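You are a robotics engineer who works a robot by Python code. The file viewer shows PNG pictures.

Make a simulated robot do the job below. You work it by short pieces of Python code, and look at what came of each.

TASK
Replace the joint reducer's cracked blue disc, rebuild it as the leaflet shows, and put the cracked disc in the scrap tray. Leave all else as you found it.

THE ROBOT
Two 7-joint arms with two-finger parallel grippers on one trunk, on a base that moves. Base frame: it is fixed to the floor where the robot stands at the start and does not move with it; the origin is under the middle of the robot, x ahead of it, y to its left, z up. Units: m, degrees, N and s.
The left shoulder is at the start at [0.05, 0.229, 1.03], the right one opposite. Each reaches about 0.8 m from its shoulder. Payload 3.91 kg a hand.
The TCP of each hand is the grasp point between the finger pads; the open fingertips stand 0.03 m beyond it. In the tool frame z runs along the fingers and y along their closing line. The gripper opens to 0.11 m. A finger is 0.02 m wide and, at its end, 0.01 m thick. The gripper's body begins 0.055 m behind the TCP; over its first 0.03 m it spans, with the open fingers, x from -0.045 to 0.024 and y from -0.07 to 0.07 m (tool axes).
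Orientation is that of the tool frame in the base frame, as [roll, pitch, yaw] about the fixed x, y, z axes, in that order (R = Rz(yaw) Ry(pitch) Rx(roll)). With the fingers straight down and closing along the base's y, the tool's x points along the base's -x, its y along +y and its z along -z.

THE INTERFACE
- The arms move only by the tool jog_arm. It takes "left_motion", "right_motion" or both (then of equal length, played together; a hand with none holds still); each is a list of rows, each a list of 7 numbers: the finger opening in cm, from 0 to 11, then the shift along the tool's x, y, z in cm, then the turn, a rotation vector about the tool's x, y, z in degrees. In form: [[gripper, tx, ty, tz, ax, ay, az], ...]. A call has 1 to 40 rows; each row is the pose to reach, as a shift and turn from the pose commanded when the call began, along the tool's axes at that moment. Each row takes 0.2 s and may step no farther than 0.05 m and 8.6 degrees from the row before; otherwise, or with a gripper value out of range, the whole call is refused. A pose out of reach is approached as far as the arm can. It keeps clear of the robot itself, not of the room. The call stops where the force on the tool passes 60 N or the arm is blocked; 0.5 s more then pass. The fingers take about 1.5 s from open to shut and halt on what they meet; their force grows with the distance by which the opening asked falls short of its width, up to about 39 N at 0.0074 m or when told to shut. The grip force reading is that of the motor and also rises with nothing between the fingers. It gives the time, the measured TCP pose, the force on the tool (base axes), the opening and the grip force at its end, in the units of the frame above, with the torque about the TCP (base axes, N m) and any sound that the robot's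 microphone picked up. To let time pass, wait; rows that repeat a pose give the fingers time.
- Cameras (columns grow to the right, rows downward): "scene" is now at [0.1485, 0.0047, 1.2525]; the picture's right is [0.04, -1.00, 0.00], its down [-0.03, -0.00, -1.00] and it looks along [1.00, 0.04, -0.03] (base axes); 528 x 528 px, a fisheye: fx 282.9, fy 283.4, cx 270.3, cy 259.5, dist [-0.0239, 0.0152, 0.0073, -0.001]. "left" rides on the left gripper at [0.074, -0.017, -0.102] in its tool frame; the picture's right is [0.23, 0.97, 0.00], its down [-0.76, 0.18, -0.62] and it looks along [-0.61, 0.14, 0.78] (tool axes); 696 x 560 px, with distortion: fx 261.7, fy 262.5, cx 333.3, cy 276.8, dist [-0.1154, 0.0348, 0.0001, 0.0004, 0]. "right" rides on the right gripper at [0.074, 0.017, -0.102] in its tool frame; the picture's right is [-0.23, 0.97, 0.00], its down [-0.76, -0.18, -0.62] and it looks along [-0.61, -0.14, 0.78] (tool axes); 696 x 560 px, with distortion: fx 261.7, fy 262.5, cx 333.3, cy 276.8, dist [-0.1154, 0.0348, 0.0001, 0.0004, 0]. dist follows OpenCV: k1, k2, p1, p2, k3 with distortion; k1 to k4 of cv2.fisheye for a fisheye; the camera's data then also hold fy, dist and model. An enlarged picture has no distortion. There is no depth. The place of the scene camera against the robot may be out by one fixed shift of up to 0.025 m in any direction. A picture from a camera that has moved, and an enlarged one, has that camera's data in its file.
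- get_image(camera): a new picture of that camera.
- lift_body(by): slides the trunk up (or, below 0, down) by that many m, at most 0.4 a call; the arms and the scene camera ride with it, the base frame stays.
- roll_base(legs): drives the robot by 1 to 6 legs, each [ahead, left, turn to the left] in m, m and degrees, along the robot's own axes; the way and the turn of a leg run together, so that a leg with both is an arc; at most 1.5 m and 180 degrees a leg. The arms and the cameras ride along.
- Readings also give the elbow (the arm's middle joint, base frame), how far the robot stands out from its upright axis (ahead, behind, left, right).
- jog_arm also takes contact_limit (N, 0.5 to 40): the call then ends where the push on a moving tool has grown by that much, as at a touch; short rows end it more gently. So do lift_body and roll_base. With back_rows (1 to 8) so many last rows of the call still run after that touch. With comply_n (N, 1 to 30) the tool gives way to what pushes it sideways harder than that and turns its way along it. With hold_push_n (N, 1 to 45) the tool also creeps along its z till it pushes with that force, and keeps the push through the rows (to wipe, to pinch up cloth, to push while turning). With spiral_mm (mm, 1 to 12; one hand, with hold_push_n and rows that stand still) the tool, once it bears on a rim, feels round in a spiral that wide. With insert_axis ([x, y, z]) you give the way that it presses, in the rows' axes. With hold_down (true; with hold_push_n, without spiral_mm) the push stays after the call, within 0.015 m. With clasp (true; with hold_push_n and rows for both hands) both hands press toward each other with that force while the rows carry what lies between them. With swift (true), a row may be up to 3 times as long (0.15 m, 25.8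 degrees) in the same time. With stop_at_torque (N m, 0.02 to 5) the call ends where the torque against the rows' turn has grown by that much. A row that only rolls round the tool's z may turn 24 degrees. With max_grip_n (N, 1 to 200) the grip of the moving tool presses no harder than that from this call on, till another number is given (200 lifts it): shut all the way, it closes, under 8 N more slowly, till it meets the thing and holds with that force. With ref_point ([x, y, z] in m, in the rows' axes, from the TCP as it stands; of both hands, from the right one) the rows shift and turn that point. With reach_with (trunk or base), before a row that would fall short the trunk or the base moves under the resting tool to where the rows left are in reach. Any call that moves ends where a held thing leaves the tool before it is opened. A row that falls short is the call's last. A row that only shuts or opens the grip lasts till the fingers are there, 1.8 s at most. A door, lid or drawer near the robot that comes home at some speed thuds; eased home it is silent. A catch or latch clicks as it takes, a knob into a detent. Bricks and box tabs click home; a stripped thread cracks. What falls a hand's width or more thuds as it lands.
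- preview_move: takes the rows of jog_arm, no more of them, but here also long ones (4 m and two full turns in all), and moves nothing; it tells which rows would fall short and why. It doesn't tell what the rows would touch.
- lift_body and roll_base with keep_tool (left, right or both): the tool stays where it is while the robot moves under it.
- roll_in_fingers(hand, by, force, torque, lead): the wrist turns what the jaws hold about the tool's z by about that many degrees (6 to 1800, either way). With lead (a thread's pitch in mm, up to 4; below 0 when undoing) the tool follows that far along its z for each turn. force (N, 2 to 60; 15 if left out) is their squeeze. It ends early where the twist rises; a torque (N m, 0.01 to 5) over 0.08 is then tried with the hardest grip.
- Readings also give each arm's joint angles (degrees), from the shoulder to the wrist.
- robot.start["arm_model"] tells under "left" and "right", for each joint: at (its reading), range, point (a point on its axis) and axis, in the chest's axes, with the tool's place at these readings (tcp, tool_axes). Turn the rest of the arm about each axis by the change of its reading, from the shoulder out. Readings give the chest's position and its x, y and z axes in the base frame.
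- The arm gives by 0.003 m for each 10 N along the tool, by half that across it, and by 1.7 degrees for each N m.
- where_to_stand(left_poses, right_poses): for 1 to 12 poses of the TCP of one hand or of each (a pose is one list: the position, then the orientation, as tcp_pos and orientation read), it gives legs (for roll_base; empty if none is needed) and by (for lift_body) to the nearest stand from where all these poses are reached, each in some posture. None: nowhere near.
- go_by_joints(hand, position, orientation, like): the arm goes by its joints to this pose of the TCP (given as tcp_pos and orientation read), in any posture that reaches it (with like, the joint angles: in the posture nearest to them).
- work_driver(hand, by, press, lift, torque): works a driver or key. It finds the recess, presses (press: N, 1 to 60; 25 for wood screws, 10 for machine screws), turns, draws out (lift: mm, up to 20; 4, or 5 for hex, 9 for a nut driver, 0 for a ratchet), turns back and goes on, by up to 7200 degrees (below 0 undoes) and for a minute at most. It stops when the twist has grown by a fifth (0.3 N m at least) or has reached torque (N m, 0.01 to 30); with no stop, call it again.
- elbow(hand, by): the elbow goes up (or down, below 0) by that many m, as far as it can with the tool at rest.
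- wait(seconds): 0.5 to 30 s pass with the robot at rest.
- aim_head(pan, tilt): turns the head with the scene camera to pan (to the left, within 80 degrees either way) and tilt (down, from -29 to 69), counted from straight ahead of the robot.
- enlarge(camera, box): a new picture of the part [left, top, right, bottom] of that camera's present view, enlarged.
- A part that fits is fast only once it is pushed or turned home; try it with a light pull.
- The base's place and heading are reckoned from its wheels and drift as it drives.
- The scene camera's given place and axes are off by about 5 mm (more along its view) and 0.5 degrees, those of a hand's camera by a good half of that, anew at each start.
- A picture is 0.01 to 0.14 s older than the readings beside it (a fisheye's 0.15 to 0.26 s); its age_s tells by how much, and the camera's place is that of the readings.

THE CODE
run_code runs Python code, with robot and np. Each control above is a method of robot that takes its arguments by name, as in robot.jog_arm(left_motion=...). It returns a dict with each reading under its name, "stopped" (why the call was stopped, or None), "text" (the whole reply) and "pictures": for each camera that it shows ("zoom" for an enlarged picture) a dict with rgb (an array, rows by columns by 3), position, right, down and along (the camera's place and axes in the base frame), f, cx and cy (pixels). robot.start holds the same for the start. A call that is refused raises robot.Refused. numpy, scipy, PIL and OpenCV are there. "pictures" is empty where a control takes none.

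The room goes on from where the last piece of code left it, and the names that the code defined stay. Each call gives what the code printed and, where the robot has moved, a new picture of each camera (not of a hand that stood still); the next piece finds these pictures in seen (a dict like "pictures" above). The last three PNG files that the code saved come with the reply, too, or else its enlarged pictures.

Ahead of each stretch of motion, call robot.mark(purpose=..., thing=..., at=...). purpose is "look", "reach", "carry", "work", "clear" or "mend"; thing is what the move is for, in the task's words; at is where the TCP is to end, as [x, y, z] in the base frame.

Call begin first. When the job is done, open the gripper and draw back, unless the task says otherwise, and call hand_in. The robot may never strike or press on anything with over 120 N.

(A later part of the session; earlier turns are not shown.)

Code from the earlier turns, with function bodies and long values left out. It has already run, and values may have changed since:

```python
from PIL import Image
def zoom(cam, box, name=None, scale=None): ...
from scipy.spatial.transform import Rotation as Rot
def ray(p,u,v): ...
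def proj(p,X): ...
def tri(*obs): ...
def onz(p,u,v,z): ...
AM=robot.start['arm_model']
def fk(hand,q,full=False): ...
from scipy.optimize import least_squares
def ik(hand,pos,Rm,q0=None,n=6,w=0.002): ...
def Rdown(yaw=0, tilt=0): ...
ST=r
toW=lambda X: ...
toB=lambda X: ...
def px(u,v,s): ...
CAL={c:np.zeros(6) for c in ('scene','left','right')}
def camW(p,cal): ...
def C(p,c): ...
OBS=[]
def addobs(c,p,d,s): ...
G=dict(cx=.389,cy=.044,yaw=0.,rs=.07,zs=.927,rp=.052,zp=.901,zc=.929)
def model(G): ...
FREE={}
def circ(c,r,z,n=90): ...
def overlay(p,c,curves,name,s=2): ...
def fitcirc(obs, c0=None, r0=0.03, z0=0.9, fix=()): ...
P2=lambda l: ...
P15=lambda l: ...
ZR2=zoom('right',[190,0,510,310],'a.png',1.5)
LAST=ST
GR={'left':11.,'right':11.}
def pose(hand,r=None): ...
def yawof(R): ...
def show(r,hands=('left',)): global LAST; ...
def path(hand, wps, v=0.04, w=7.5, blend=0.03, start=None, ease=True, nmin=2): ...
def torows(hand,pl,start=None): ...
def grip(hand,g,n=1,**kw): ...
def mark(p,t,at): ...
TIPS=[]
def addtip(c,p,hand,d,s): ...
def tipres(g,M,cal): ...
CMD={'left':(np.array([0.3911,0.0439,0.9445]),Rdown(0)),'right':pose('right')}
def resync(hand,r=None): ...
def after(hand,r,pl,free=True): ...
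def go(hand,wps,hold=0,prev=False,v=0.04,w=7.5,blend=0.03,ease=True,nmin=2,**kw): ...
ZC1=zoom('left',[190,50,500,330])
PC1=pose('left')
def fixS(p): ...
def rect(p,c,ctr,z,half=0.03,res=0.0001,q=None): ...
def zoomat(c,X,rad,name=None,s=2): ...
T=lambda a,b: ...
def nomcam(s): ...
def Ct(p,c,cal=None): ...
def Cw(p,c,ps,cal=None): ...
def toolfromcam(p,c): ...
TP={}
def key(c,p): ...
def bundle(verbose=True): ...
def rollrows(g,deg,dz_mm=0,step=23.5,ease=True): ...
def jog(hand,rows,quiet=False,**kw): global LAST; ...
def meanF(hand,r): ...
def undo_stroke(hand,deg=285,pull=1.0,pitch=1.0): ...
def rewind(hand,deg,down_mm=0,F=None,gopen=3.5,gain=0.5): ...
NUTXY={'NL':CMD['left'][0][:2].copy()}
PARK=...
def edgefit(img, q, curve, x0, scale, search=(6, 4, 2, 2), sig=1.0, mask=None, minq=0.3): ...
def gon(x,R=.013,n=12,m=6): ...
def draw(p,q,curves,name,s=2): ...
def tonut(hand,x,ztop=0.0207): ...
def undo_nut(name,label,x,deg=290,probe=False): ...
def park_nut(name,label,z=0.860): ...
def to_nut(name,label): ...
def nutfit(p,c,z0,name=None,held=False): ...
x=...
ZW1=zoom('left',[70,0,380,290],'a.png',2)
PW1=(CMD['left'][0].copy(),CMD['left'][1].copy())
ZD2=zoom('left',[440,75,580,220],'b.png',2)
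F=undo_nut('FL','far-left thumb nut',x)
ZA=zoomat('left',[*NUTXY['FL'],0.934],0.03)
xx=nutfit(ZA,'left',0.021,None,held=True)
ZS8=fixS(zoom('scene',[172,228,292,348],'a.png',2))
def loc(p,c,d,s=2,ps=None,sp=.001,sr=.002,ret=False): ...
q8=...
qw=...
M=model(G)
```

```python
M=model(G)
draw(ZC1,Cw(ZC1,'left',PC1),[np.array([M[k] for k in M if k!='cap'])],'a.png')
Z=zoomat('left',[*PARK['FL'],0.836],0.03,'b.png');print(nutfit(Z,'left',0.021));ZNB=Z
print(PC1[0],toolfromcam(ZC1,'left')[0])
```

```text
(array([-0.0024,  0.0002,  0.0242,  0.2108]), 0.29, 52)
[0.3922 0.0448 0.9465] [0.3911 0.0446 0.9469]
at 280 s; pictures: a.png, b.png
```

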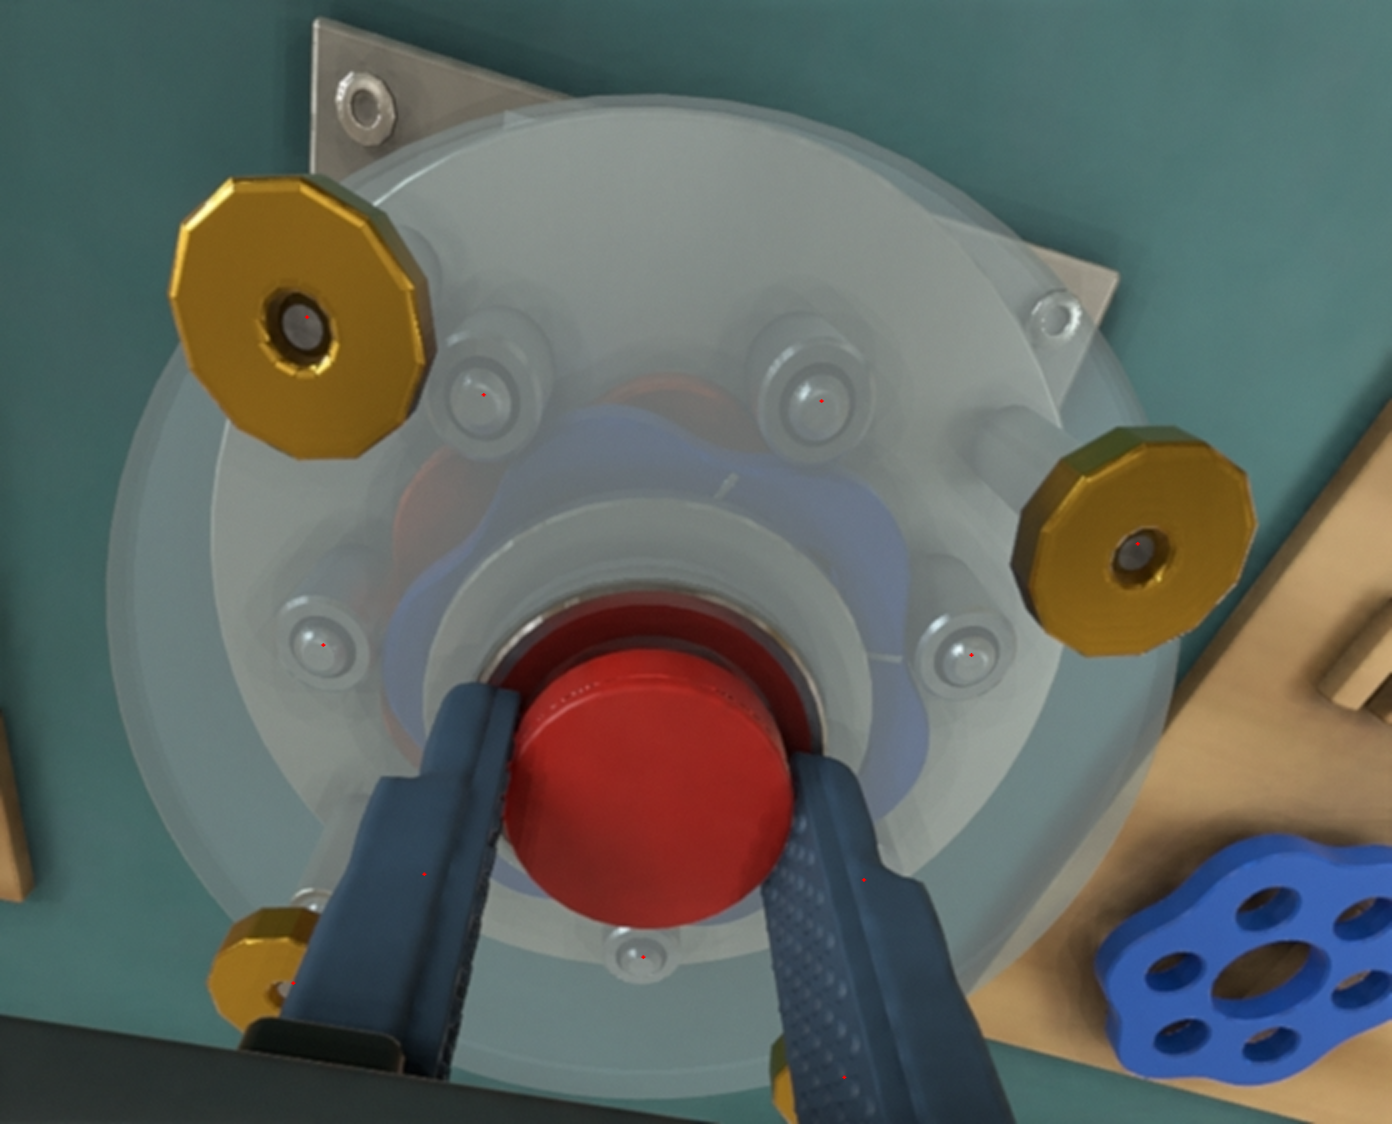

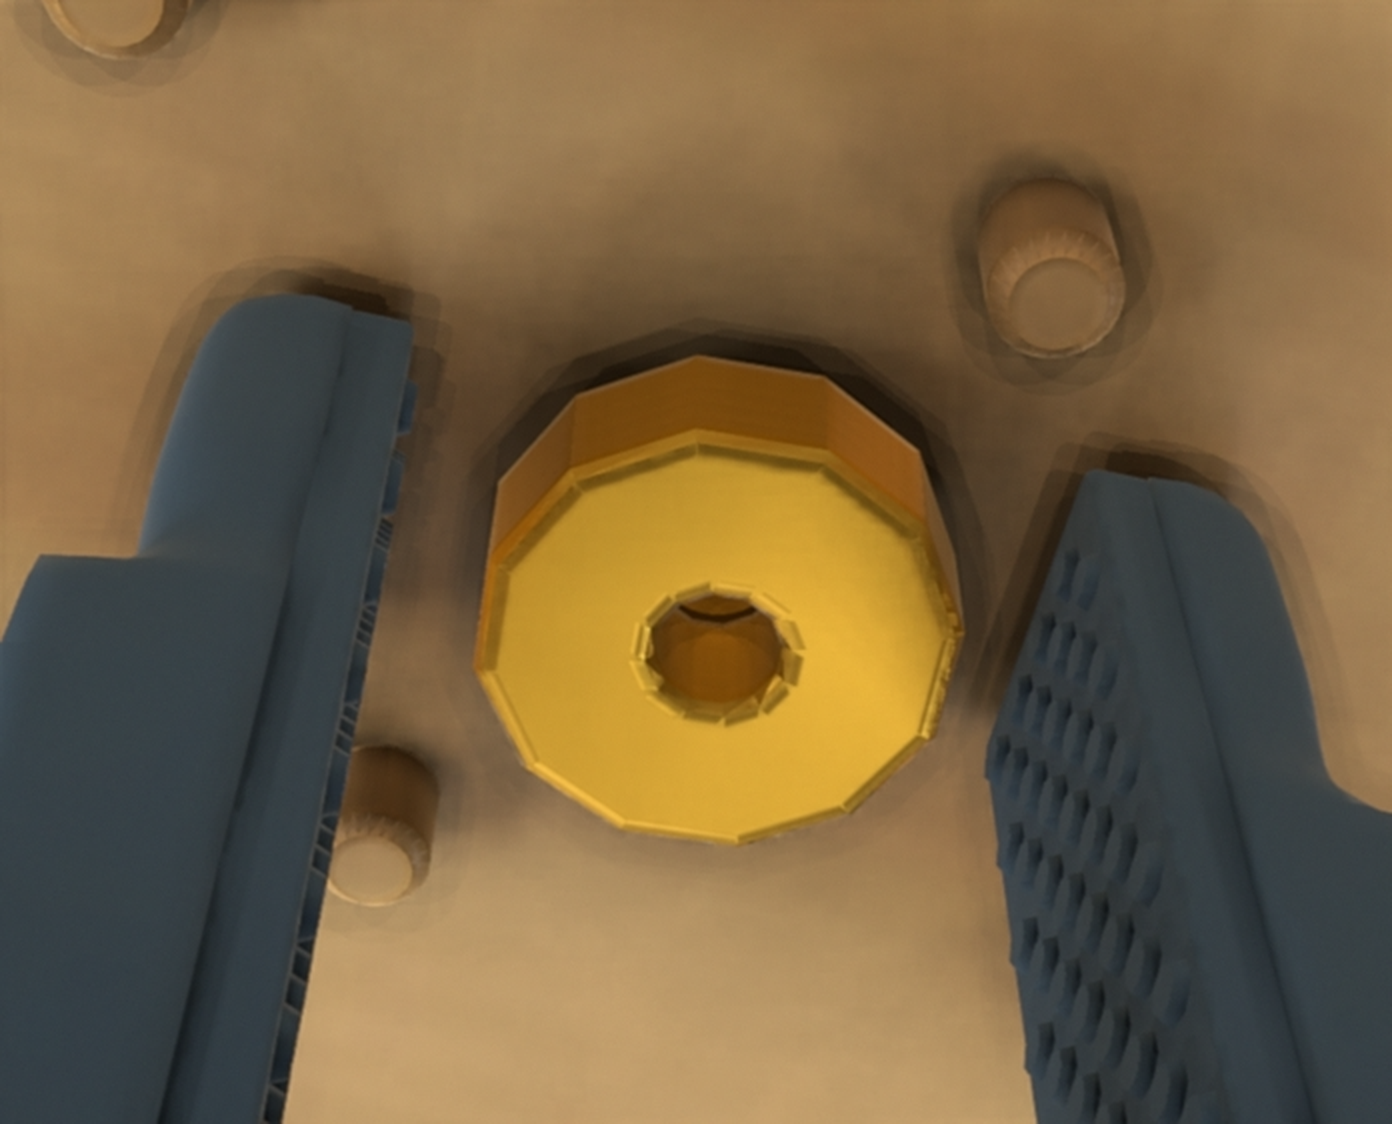

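```python
qc,pc=loc(ZC1,'left',dict(NR=(303,326),NL=(1135,550),p6=(481,402),p5=(819,406),p4=(970,660),p0=(321,650),p2=(643,960),bNR=(365,106),bNL=(1056,320)),ps=PC1,ret=True)
print('true tool at cap grip',pc[0])
for k,uv in dict(p6=(481,402)).items(): pass
qt=Ct(ZNB,'left')
for zt in (0.0207,0.022,0.023):
    A=onz(qt,*px(700,430,2),zt);o,d=ray(qt,*px(699,356,2));s=((A-o)[:2]@d[:2])/(d[:2]@d[:2]);print(zt,'near vertex',A,'bottom edge z',(o+s*d)[2])
print('cap top in tool',fitcirc([(Ct(ZC1,'left'),P2([(505,800),(793,800),(648,927),(648,685),(540,725),(760,730),(560,895),(740,893)]))],c0=(0,0),r0=.020,z0=.02,fix='r'))
print('disc holes',[FREE['d%d'%i] for i in range(7)])
# rectified views of old disc and new disc
a=rect(ZW1,'left',(G['cx'],G['cy']),0.898,0.065,0.000125,qw);b=rect(ZS8,'scene',(G['cx'],G['cy']),0.898,0.065,0.000125,q8)
Image.fromarray(np.hstack([a,b])).save('a.png')
qd=loc(ZD2,'left',dict(d0=(677,634),d1=(540,466),d2=(828,349),d3=(954,530),d4=(800,790),d5=(549,882),d6=(417,738)),ps=PW1)
Image.fromarray(rect(ZD2,'left',FREE['d0'],FREE['d0'][2],0.055,0.0001,qd)).save('b.png')
```

```text
loc [-0.71  0.08 -0.65] [ 0.08 -0.07 -0.02] maxres 1.6
true tool at cap grip [0.3915 0.0449 0.9459]
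0.0207 near vertex [ 0.0122 -0.0036  0.0207] bottom edge z 0.028870445506548353
0.022 near vertex [ 0.0115 -0.0035  0.022 ] bottom edge z 0.030258973681175222
0.023 near vertex [ 0.011  -0.0034  0.023 ] bottom edge z 0.03132707227704204
cap top in tool (array([0.0023, 0.    , 0.02  , 0.0166]), np.float64(0.00049))
disc holes [array([0.4553, 0.2408, 0.8444]), array([0.4331, 0.2242, 0.8442]), array([0.43  , 0.2523, 0.8441]), array([0.4527, 0.2689, 0.8442]), array([0.4783, 0.2575, 0.8442]), array([0.4814, 0.2297, 0.8442]), array([0.4589, 0.2132, 0.8439])]
loc [ 0.39 -2.   -0.15] [-0.04  0.    0.  ] maxres 1.3
at 280 s; pictures: b.png
```

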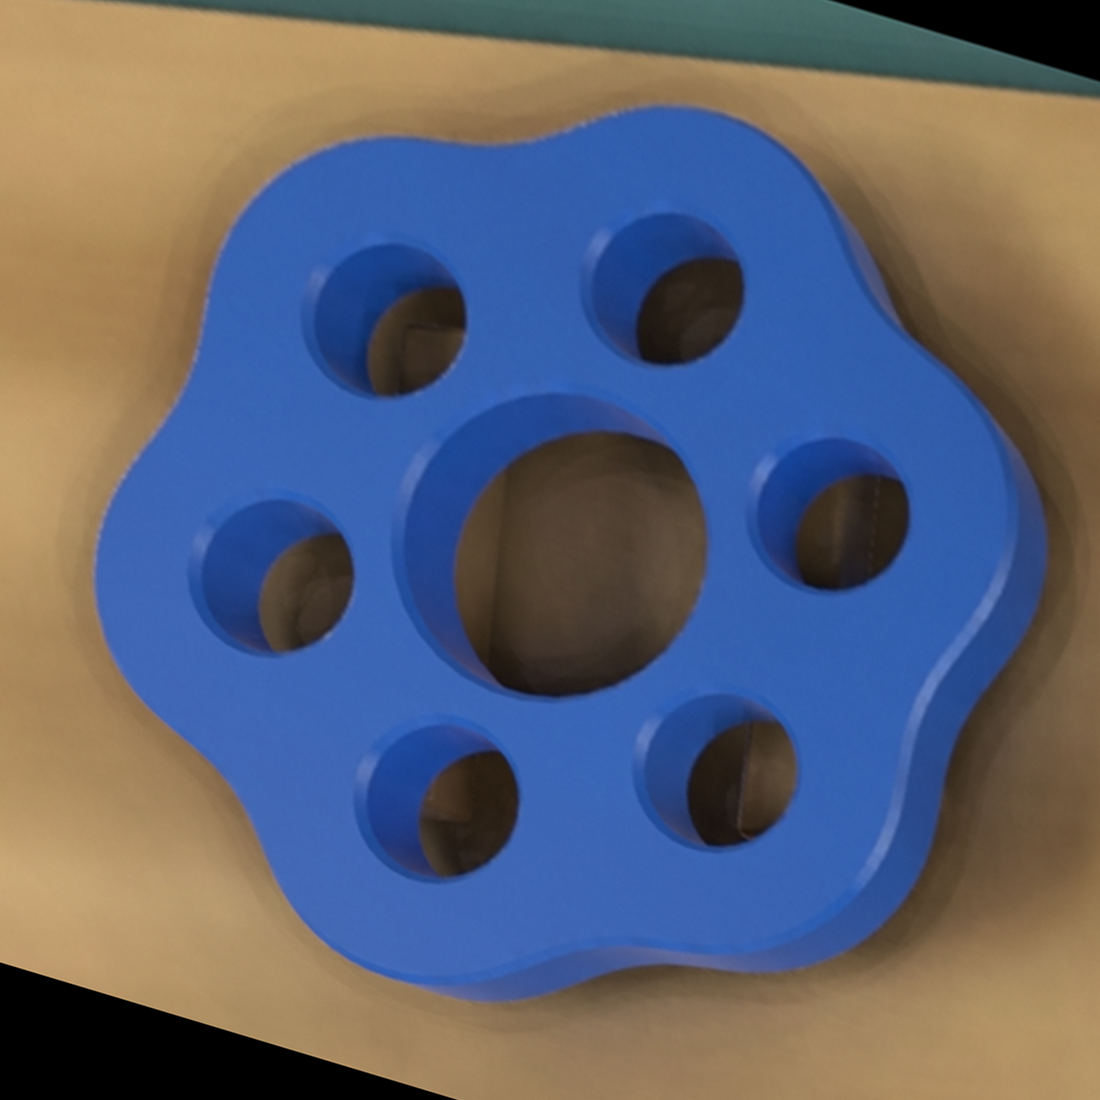

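```python
def Rside(az):
    d=np.array([np.cos(np.radians(az)),np.sin(np.radians(az)),0]);y=np.array([0,0,1.]);return np.stack([np.cross(y,d),y,d],1)
AZ=66.;RC=Rside(AZ);dC=RC[:,2];CTR=np.array([G['cx'],G['cy'],0.9102])
PIN=CTR-dC*0.087;HOLD=np.array([0.40,-0.235,0.985])-dC*0.087
print(RC,PIN,HOLD)
chest=np.array([0,0,1.0905]);q0=LAST['right_joint angles']
for n,p in dict(pre=PIN-dC*.045,pin=PIN,up=PIN+[0,0,.05],hold=HOLD).items():
    q,e,a=ik('right',p-chest,RC,q0,n=3);print(n,q.round(0),round(e,4),round(a,1),'elbow',fk('right',q,True)[2][3]+chest)
CMD['right']=(np.array([0.3691,-0.2837,1.180]),Rdown(-0.1))
print(pose('right'))
wR=[([0.345,-0.17,1.0],RC,2.2),(PIN-dC*.05+[0,0,.03],),(PIN-dC*.045,)]
go('right',wR,prev=True)
```

```text
[[-0.9135  0.      0.4067]
 [ 0.4067  0.      0.9135]
 [ 0.      1.      0.    ]] [ 0.3537 -0.0351  0.9102] [ 0.3646 -0.3145  0.985 ]
pre [  45.   69.  -86.  134. -116.  -16. -102.] 0.0 0.0 elbow [ 0.1424 -0.5119  1.0015]
pin [  27.   56.  -63.  131. -108.   -1. -114.] 0.0 0.0 elbow [ 0.1432 -0.4776  0.9292]
up [  70.   61. -101.  137.  -69.  -17. -138.] 0.0 0.0 elbow [ 0.2038 -0.4921  1.03  ]
hold [ 147.  120. -147.  114.  -28.   59. -172.] 0.002 0.5 elbow [-0.0144 -0.504   0.961 ]
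(array([ 0.369 , -0.285 ,  1.1801]), array([[-1.    ,  0.0012, -0.    ],
       [ 0.0012,  1.    , -0.    ],
       [ 0.    , -0.    , -1.    ]]))
18 right hand would fall short: row 13, 14, 15, 16, 17, 18 (row 13: joint 3, 7 at its end (1 is at the shoulder); short by 0.007 m and 3.0 degrees; another posture of the arm reaches the last pose; with reach_with the robot looks for a place from which the rows are in reach)
at 280 s; pictures: scene
```

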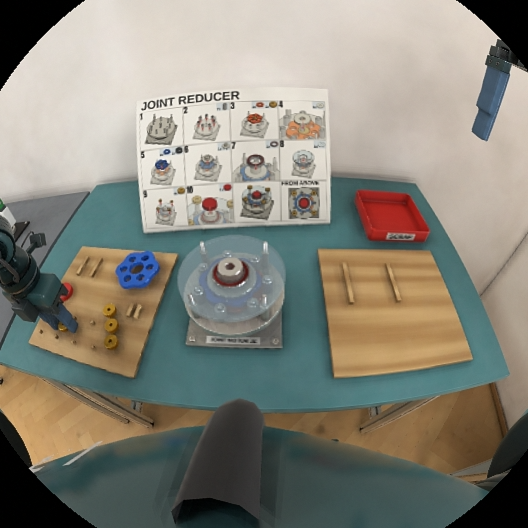

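```python
def postures(hand,p,Rm,angs=range(-60,91,15),sgn=1):
    m=AM[hand];S=np.array(m['point'][1]);Wr=p-chest-Rm[:,2]*0.19;rg=np.array(m['range']);out=[]
    u=Wr-S;L=np.linalg.norm(u);u/=L;side=np.array([0,-1. if hand=='right' else 1.,0]);upv=np.array([0,0,1.])-u[2]*u;upv/=np.linalg.norm(upv);o=np.cross(u,upv)
    if hand=='left': o=-o
    a=(.3107**2-.3007**2+L*L)/(2*L);rr=np.sqrt(max(.3107**2-a*a,0))
    for an in angs:
        E=S+u*a+rr*(o*np.cos(np.radians(an))+upv*np.sin(np.radians(an)));best=None
        for s in ([80,45,-90,110,-90,50*sgn,-90],[80,45,-90,110,0,50*sgn,0],[80,45,-90,110,90,50*sgn,90],[80,45,-90,110,-150,50*sgn,100]):
            def res(q):
                pp,R,pts,_=fk(hand,q,True);return np.r_[(pp-p+chest)*10,Rot.from_matrix(R@Rm.T).as_rotvec()*2,(pts[3]-E)*1,min(0,q[5]*sgn)*.1]
            r=least_squares(res,np.array(s,float),max_nfev=40)
            if best is None or r.cost<best.cost: best=r
            if best.cost<1e-4: break
        q=(best.x+180)%360-180;mg=np.minimum(q-rg[:,0],rg[:,1]-q).min()
        print('  ang',an,q.round(0),'margin',round(mg),'elbow',(E+chest).round(2))
for az in (66,90,115):
    Rm=Rside(az);print('az',az);postures('right',CTR-Rm[:,2]*.087,Rm,range(-30,61,30))
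```

```text
az 66
  ang -30 [  12.   50.  -45.  131.  -90.   10. -136.] margin 13 elbow [ 0.11 -0.46  0.89]
  ang 0 [ 57.  59. -96. 131.  93.  18.  53.] margin 13 elbow [ 0.2  -0.49  0.99]
  ang 30 [  96.   46. -142.  131.  100.   45.   58.] margin 5 elbow [ 0.28 -0.44  1.1 ]
  ang 60 [ 111.   22. -164.  131.  107.   72.   66.] margin -17 elbow [ 0.33 -0.34  1.18]
az 90
  ang -30 [  27.   44.  -45.  110.  -46.   45. -171.] margin 1 elbow [ 0.17 -0.44  0.89]
  ang 0 [ 62.  54. -89. 110.  -1.  34. 152.] margin 20 elbow [ 0.22 -0.47  1.  ]
  ang 30 [  96.   45. -134.  110.   45.   44.  116.] margin 13 elbow [ 0.28 -0.44  1.1 ]
  ang 60 [ 112.   24. -161.  110.   71.   66.  100.] margin -14 elbow [ 0.32 -0.35  1.18]
az 115
  ang -30 [  47.   31.  -55.   81.  -37.   78. -178.] margin -6 elbow [ 0.26 -0.38  0.91]
  ang 0 [ 69.  37. -91.  81.  -9.  70. 163.] margin 9 elbow [ 0.29 -0.4   1.  ]
  ang 30 [  91.   31. -127.   81.   21.   72.  142.] margin 20 elbow [ 0.32 -0.37  1.08]
  ang 60 [ 104.   16. -155.   81.   48.   83.  126.] margin -8 elbow [ 0.35 -0.31  1.14]
at 280 s; pictures: none, as the robot has not moved
```

```python
def Rside(az):
    d=np.array([np.cos(np.radians(az)),np.sin(np.radians(az)),0]);y=np.array([0,0,-1.]);return np.stack([np.cross(y,d),y,d],1)
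AZ=115.;RC=Rside(AZ);dC=RC[:,2];PIN=CTR-dC*0.087
RH=Rside(92);HOLD=np.array([0.49,-0.26,0.99])-RH[:,2]*0.087
print('pre');postures('right',PIN-dC*.045+[0,0,.04],RC,range(0,46,15));print('hold');postures('right',HOLD,RH,range(0,46,15))
qa=np.array(LAST['right_joint angles']);qb,e,a=ik('right',PIN-dC*.05+[0,0,.045]-chest,RC,[85,40,-110,80,10,70,-30],n=1,w=1e-5);print(qb,e,a)
wR=[]
for f in (.2,.4,.6,.8):
    p,Rm=fk('right',qa+(qb-qa)*f);wR.append((p+chest,Rm,2.0));print(p+chest,Rm[:,2],Rm[:,0])
wR+=[(PIN-dC*.05+[0,0,.045],RC),(PIN-dC*.045,)]
go('right',wR,prev=True,w=8)
```

```text
pre
  ang 0 [ 73.  41. -89.  79.  -8.  76. -13.] margin 39 elbow [ 0.29 -0.42  1.02]
  ang 15 [  85.   40. -109.   79.    6.   76.  -23.] margin 38 elbow [ 0.3  -0.41  1.06]
  ang 30 [  96.   35. -127.   79.   20.   78.  -33.] margin 20 elbow [ 0.31 -0.39  1.1 ]
  ang 45 [ 103.   28. -143.   79.   33.   82.  -41.] margin 4 elbow [ 0.32 -0.37  1.14]
hold
  ang 0 [ 70.  62. -78.  57.  -6.  97.  -9.] margin 18 elbow [ 0.21 -0.49  1.04]
  ang 15 [  85.   62. -104.   57.    6.   97.  -17.] margin 18 elbow [ 0.21 -0.49  1.07]
  ang 30 [  98.   58. -128.   57.   18.   98.  -24.] margin 17 elbow [ 0.23 -0.48  1.1 ]
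  ang 45 [ 106.   53. -148.   57.   30.  101.  -31.] margin -1 elbow [ 0.24 -0.47  1.13]
[  85.1095   40.0714 -107.6485   78.8697    5.5273   76.6394  -21.7328] 6.418700921113978e-08 1.3964855426498471e-05
[ 0.3841 -0.2363  1.13  ] [-0.2573  0.226  -0.9395] [-0.8939  0.3136  0.3203]
[ 0.3941 -0.189   1.0869] [-0.467   0.4421 -0.7658] [-0.5322  0.5511  0.6427]
[ 0.4066 -0.1457  1.0483] [-0.5781  0.635  -0.5124] [0.0371 0.6478 0.7609]
[ 0.4248 -0.1087  1.007 ] [-0.5622  0.7927 -0.2359] [0.6072 0.5892 0.5331]
25 every row is in reach
at 280 s; pictures: scene
```

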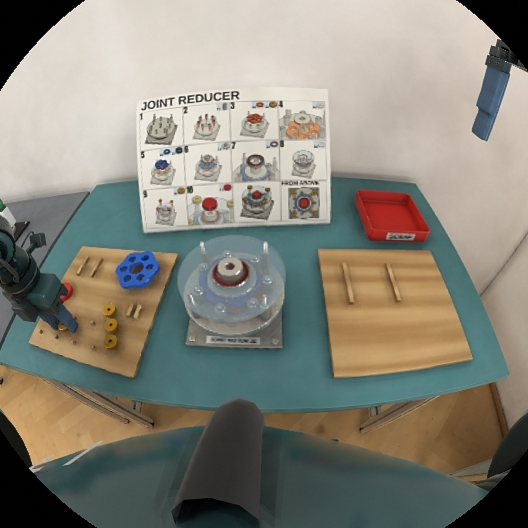

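```python
def go2(wL,wR,kL={},kR={},hold=0,prev=False,**kw):
    pl={'left':path('left',wL,start=CMD['left'],**kL),'right':path('right',wR,start=CMD['right'],**kR)}
    n=max(len(v) for v in pl.values())+hold
    rows={h:torows(h,v,CMD[h]) for h,v in pl.items()}
    for h in rows: rows[h]+=[rows[h][-1]]*(n-len(rows[h]))
    if prev: print(n,robot.preview_move(left_motion=rows['left'],right_motion=rows['right'])['text']);return
    r=robot.jog_arm(left_motion=rows['left'],right_motion=rows['right'],**kw)
    show(r,('left','right'))
    for h in rows: GR[h]=rows[h][-1][0];after(h,r,pl[h])
    return r
wR[-1]=(PIN-dC*.042+[0,0,.008],)
wL=[([*PARK['FL'],0.92],Rdown(175)),([0.345,0.31,0.985],Rdown(90),6.6),([0.37,0.25,0.99],Rdown(0))]
mark('reach','clear cover',PIN)
go2(wL,wR,dict(w=8.4),dict(w=8),hold=1)
print(LAST['right_elbow'],toW(LAST['right_elbow']))
ZRa=zoom('right',[180,100,520,400],'a.png',2)
ZSa=fixS(zoom('scene',[225,205,385,365],'b.png',2))
```

```text
t 285.4 stopped None
  left p [0.3706 0.2492 0.9887] zax [ -0.1   0.1 -57.3] yaw -0.27 F [-0.1 -0.3  0. ] T [ 0.02 -0.01 -0.01] open 0.0658 gf 0.0 q [117.5, 62.0, -104.5, 121.5, -74.0, 92.0, -121.9]
  right p [ 0.4436 -0.0724  0.9192] zax [-0.4263  0.9046 -0.0017] yaw -154.77 F [-0.1 -1.   0.3] T [ 0.02 -0.03 -0.02] open 0.0204 gf 0.1 q [88.5, 34.7, -122.0, 75.8, 15.1, 78.0, -32.7]
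   {"left joints allow a turn about the tool's z of": [50.0, -300.0], "right joints allow a turn about the tool's z of": [210.0, -180.0]}
   meas-cmd [ 0.55 -0.76 -1.3   0.1   0.1  -0.27]
   meas-cmd [ 0.    0.13  1.   -0.13  0.05  0.23]
[0.8417, -0.6706, 1.073] [ 0.3144 -0.3923  1.073 ]
at 285 s; pictures: scene, right, left, a.png, b.png
```

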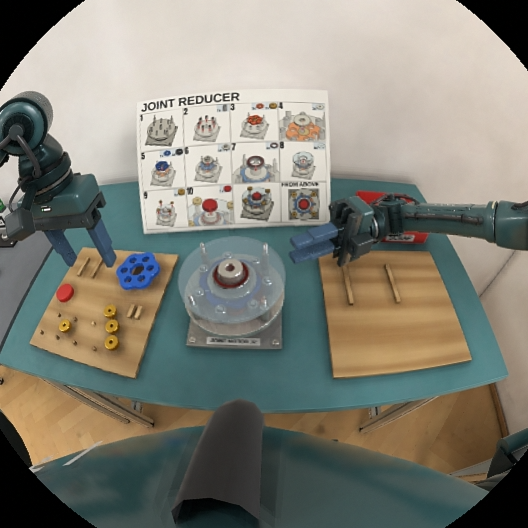

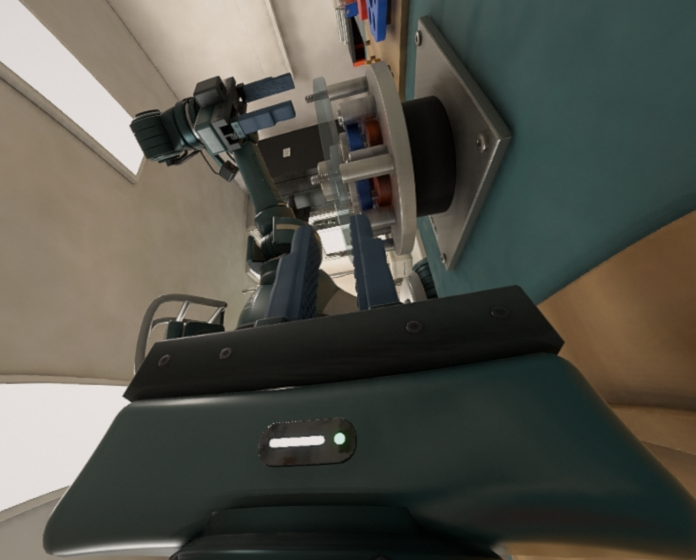

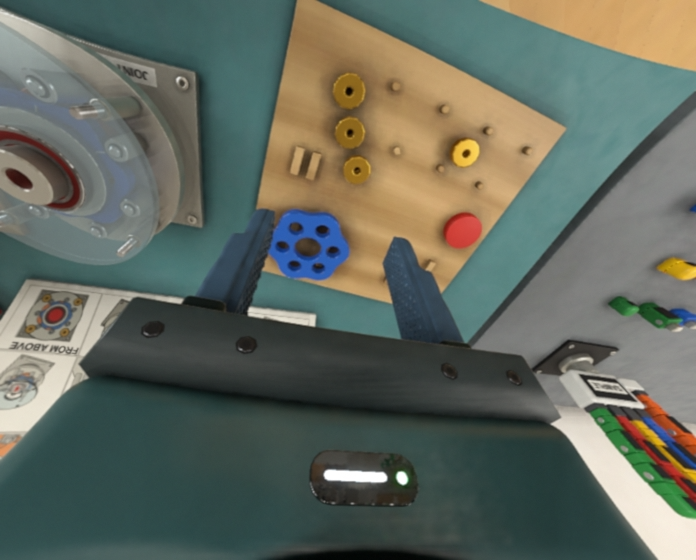

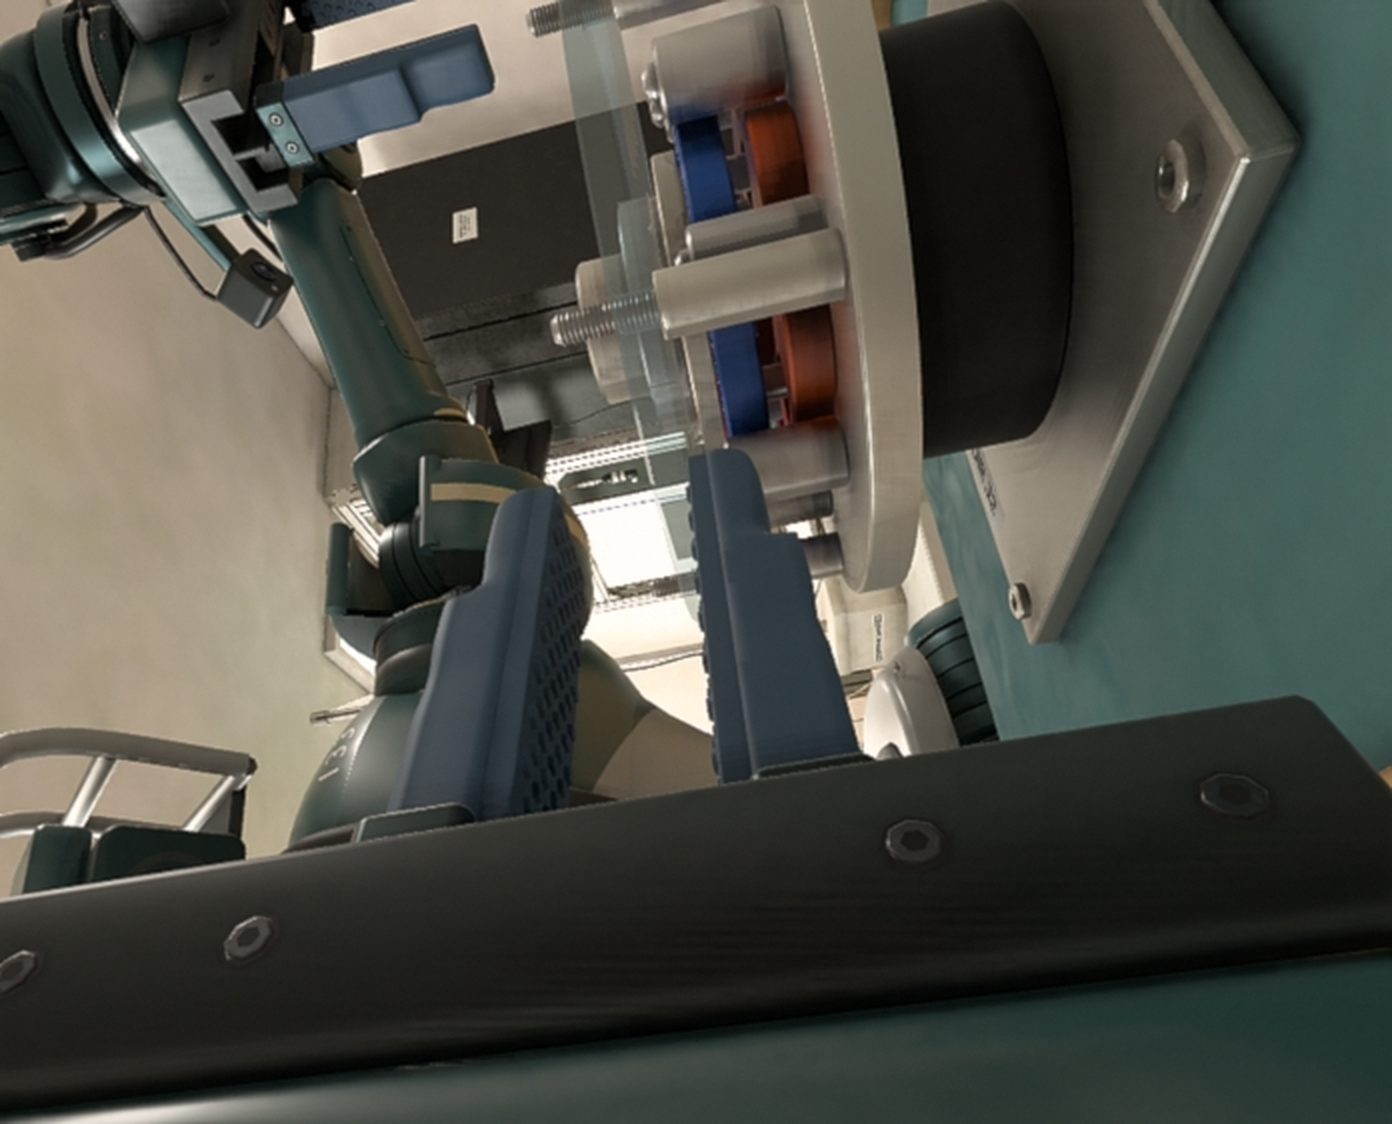

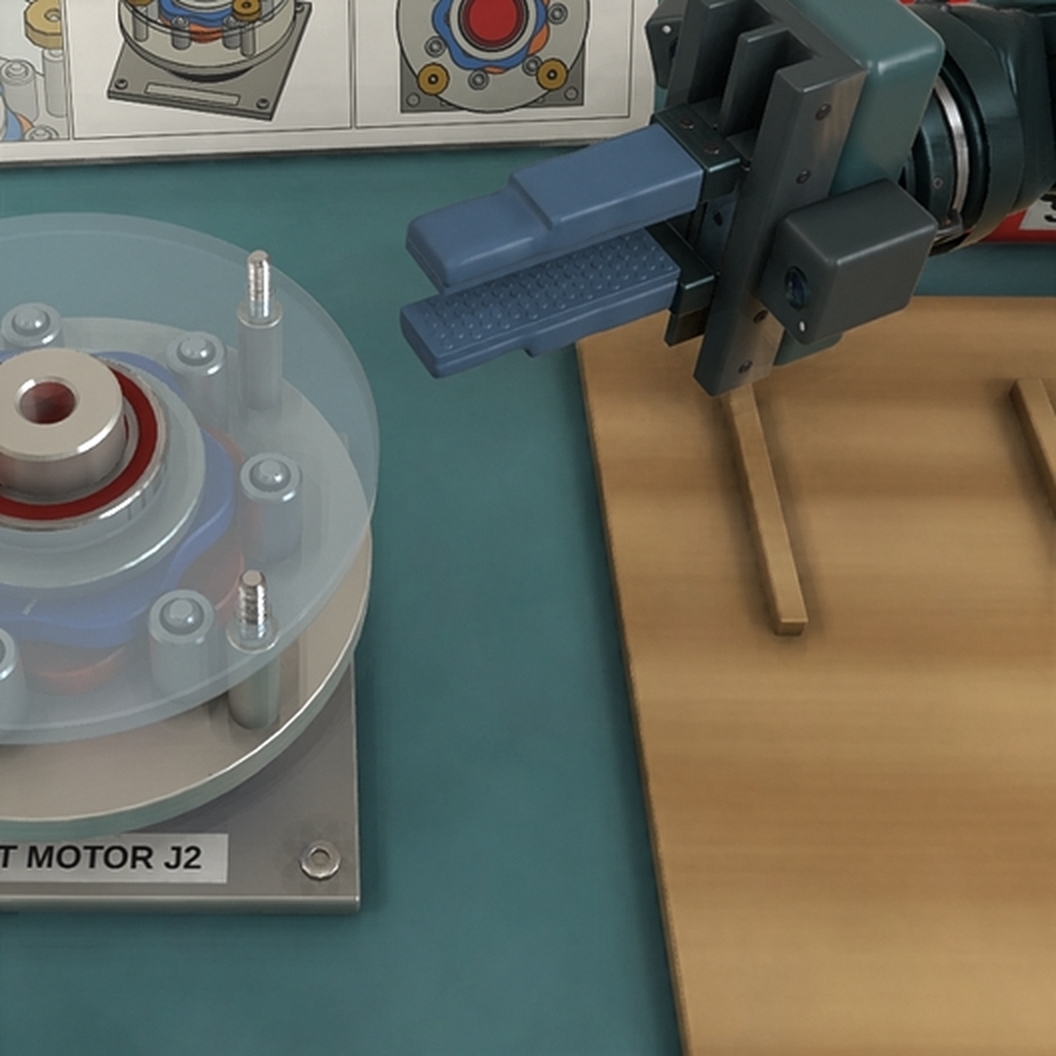

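```python
addtip('right',ZRa,'right',{(1,1):(689,456),(1,-1):(556,489)},2)
for k,uv in {(1,1):(722,565),(-1,1):(722,648),(1,-1):(243,666),(-1,-1):(276,727)}.items(): TIPS.append(('right',ZR2,pose('right',ST),0.11,k,px(*uv,1.5)))
addobs('right',ZRa,dict(FR=(553,331),FL=(529,22),bNR=(1016,602),bFR=(1166,177)),2)
OBS[1][2]['bFR']=px(116,727,1.5)
TP[key('right',ZRa)]=[pose('right'),CMD['right']]
bundle()
qr,pr=loc(ZRa,'right',dict(FR=(553,331),FL=(529,22),bNR=(1016,602),bFR=(1166,177)),ps=CMD['right'],ret=True)
print(pr[0],CMD['right'][0])
M=model(G);c=(G['cx'],G['cy'])
draw(ZRa,qr,[circ(c,.0785,.9131,300),circ(c,.0785,.9071,300),circ(c,.0781,.8727,300),circ(M['FR'],.005,.9065,30),circ(M['p2'],.008,.8982,30)],'a.png')
```

```text
{'cx': (0.3892, 0.0003), 'cy': (0.0443, 0.0003), 'yaw': (-0.0082, 0.0016), 'rs': (0.0691, 0.0001), 'zs': (0.9277, 0.0006), 'rp': (0.052, 0.0001), 'zp': (0.9025, 0.0006), 'zc': (0.9293, 0.0008), 'fx': (0.01, 0.0001), 'fz': (0.0291, 0.0007), 'fd': (0.0009, 0.0001)}
{'scene': (array([ 0.0101, -0.0053,  0.0025]), array([0.43, 0.37, 0.02])), 'left': (array([-0.0003, -0.0014,  0.0014]), array([-0.13,  0.24, -0.01])), 'right': (array([-0.0002,  0.0009, -0.0036]), array([-0.28,  0.06, -0.2 ]))}
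[('scene', 2.1, 'p1'), ('right', 2.5, 'p5'), ('left', 1.4, 'p6'), ('scene', 2.8, 'lbNR'), ('left', 1.3, 'g1'), ('scene', 1.0, 'rbNL'), ('right', 2.7, 'p0'), ('left', 0.4, 'd1'), ('scene', 0.7, 'lbFR'), ('left', 1.9, 'p2'), ('left', 1.0, 'g1'), ('scene', 3.2, 'FR'), ('left', 0.7, 'g5'), ('scene', 0.9, 'g5'), ('left', 0.9, 'p5'), ('scene', 1.4, 'p2'), ('left', 1.7, 'p5'), ('left', 4.1, 'p5'), ('left', 2.3, 'p6'), ('left', 2.4, 'p6'), ('right', 0.8, 'FL')]
right [ 0.3691 -0.2836  1.1797] [-0.1  0.2 -0.2] [ 0.01 -0.03 -0.02]
left [0.4929 0.0301 1.1828] [-0.2  0.6 -0.6] [-0.02 -0.04 -0.04]
left [0.3887 0.0471 0.996 ] [0.9 0.4 0.1] [ 0.02 -0.07  0.09]
left [0.4004 0.4085 0.8579] [0.6 0.8 0.3] [-0.06 -0.07  0.08]
left [0.3412 0.0921 0.9681] [-0.2 -1.1  0.4] [-0.01  0.04 -0.06]
left [0.3407 0.0935 0.9492] [-0.9 -0.3  0.2] [ 0.05  0.08 -0.11]
left [0.3403 0.0934 0.949 ] [ 0.3 -0.2 -0.3] [-0.04 -0.03 -0.05]
left [0.4388 0.0926 0.9675] [-0.1  0.1  0. ] [ 0.05 -0.06  0.15]
right [ 0.4431 -0.0729  0.9181] [-0.4 -0.3 -0.2] [ 0.01 -0.01  0.02]
[array([ 0.1, -0.9, -0.2]), array([0.8, 0.3, 1.2])]
loc [-0.65 -0.38 -0.29] [-0.   -0.    0.04] maxres 0.7
[ 0.4429 -0.073   0.9179] [ 0.4436 -0.0726  0.9182]
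at 285 s; pictures: a.png
```

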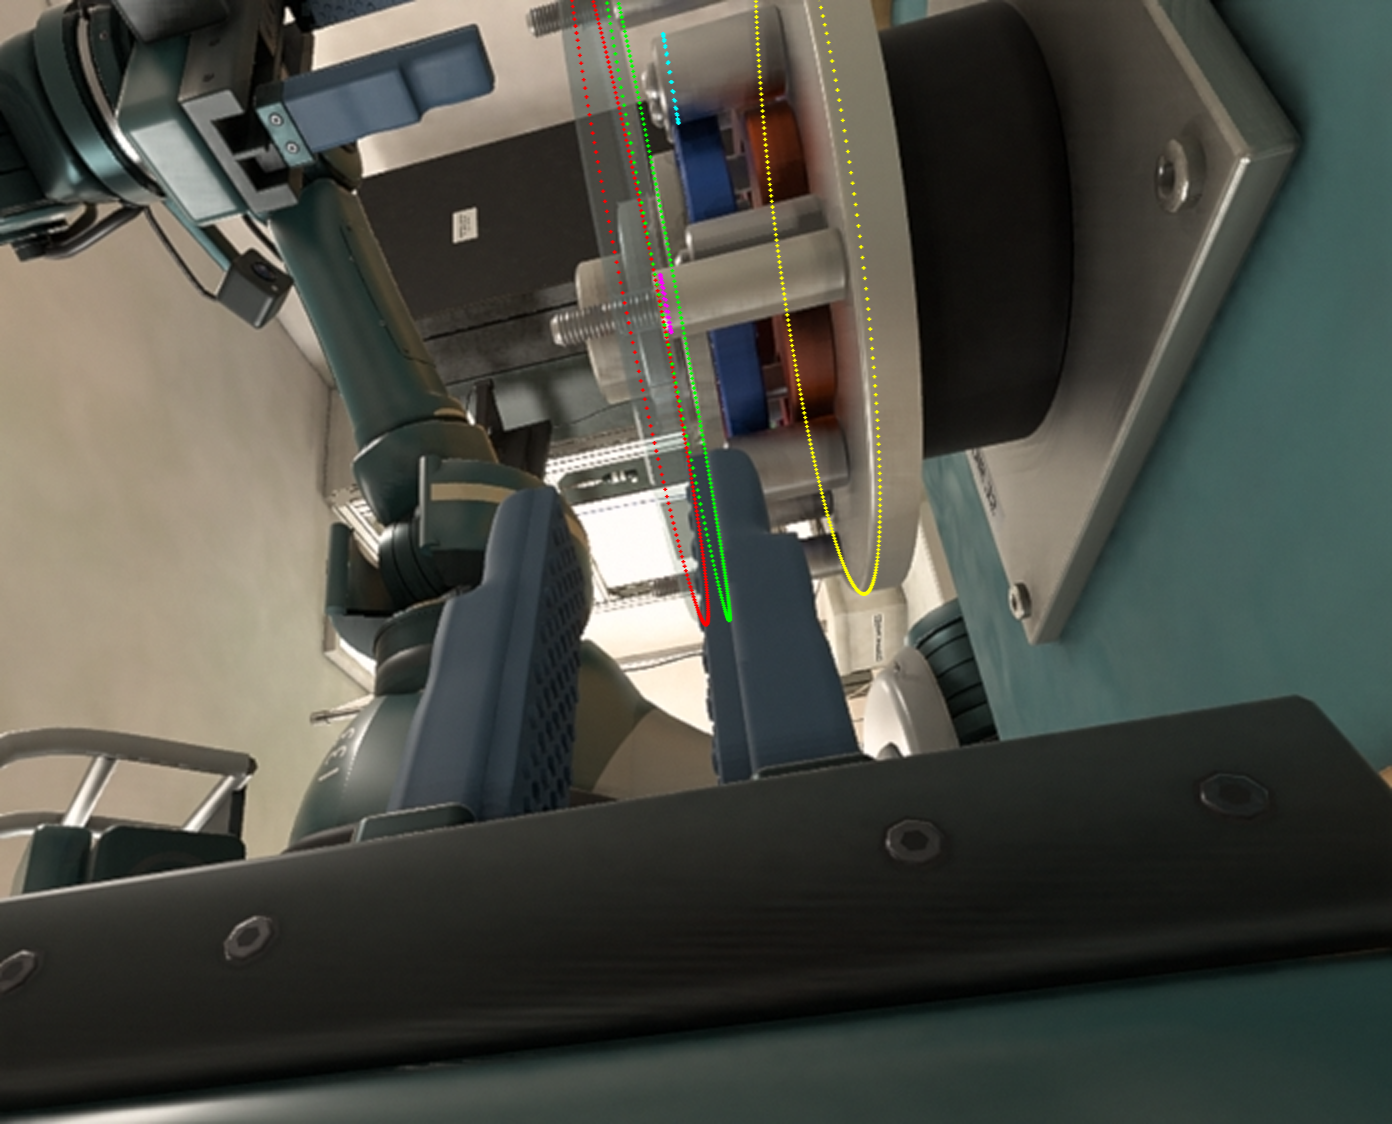

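```python
PIN[2]=0.9113
mark('reach','clear cover',PIN)
go('right',[(PIN-dC*.03,),(PIN,)],v=0.01,blend=0.008,contact_limit=6,hold=1)
ZRb=zoom('right',[270,130,420,300],'a.png',2)
ZSb=fixS(zoom('scene',[225,215,325,315],'b.png',2))
```

```text
t 287.9 stopped None
  right p [ 0.4251 -0.0348  0.9117] zax [-0.4263  0.9046 -0.0017] yaw -154.77 F [-0.1 -0.1  0.1] T [-0.05 -0.01  0.01] open 0.0204 gf 0.1 q [87.1, 32.7, -120.4, 80.5, 15.2, 71.1, -33.8]
   {"right joints allow a turn about the tool's z of": [220.0, -180.0]}
   meas-cmd [-0.67 -0.33  0.4  -0.13  0.05  0.23]
at 288 s; pictures: scene, right, a.png, b.png
```

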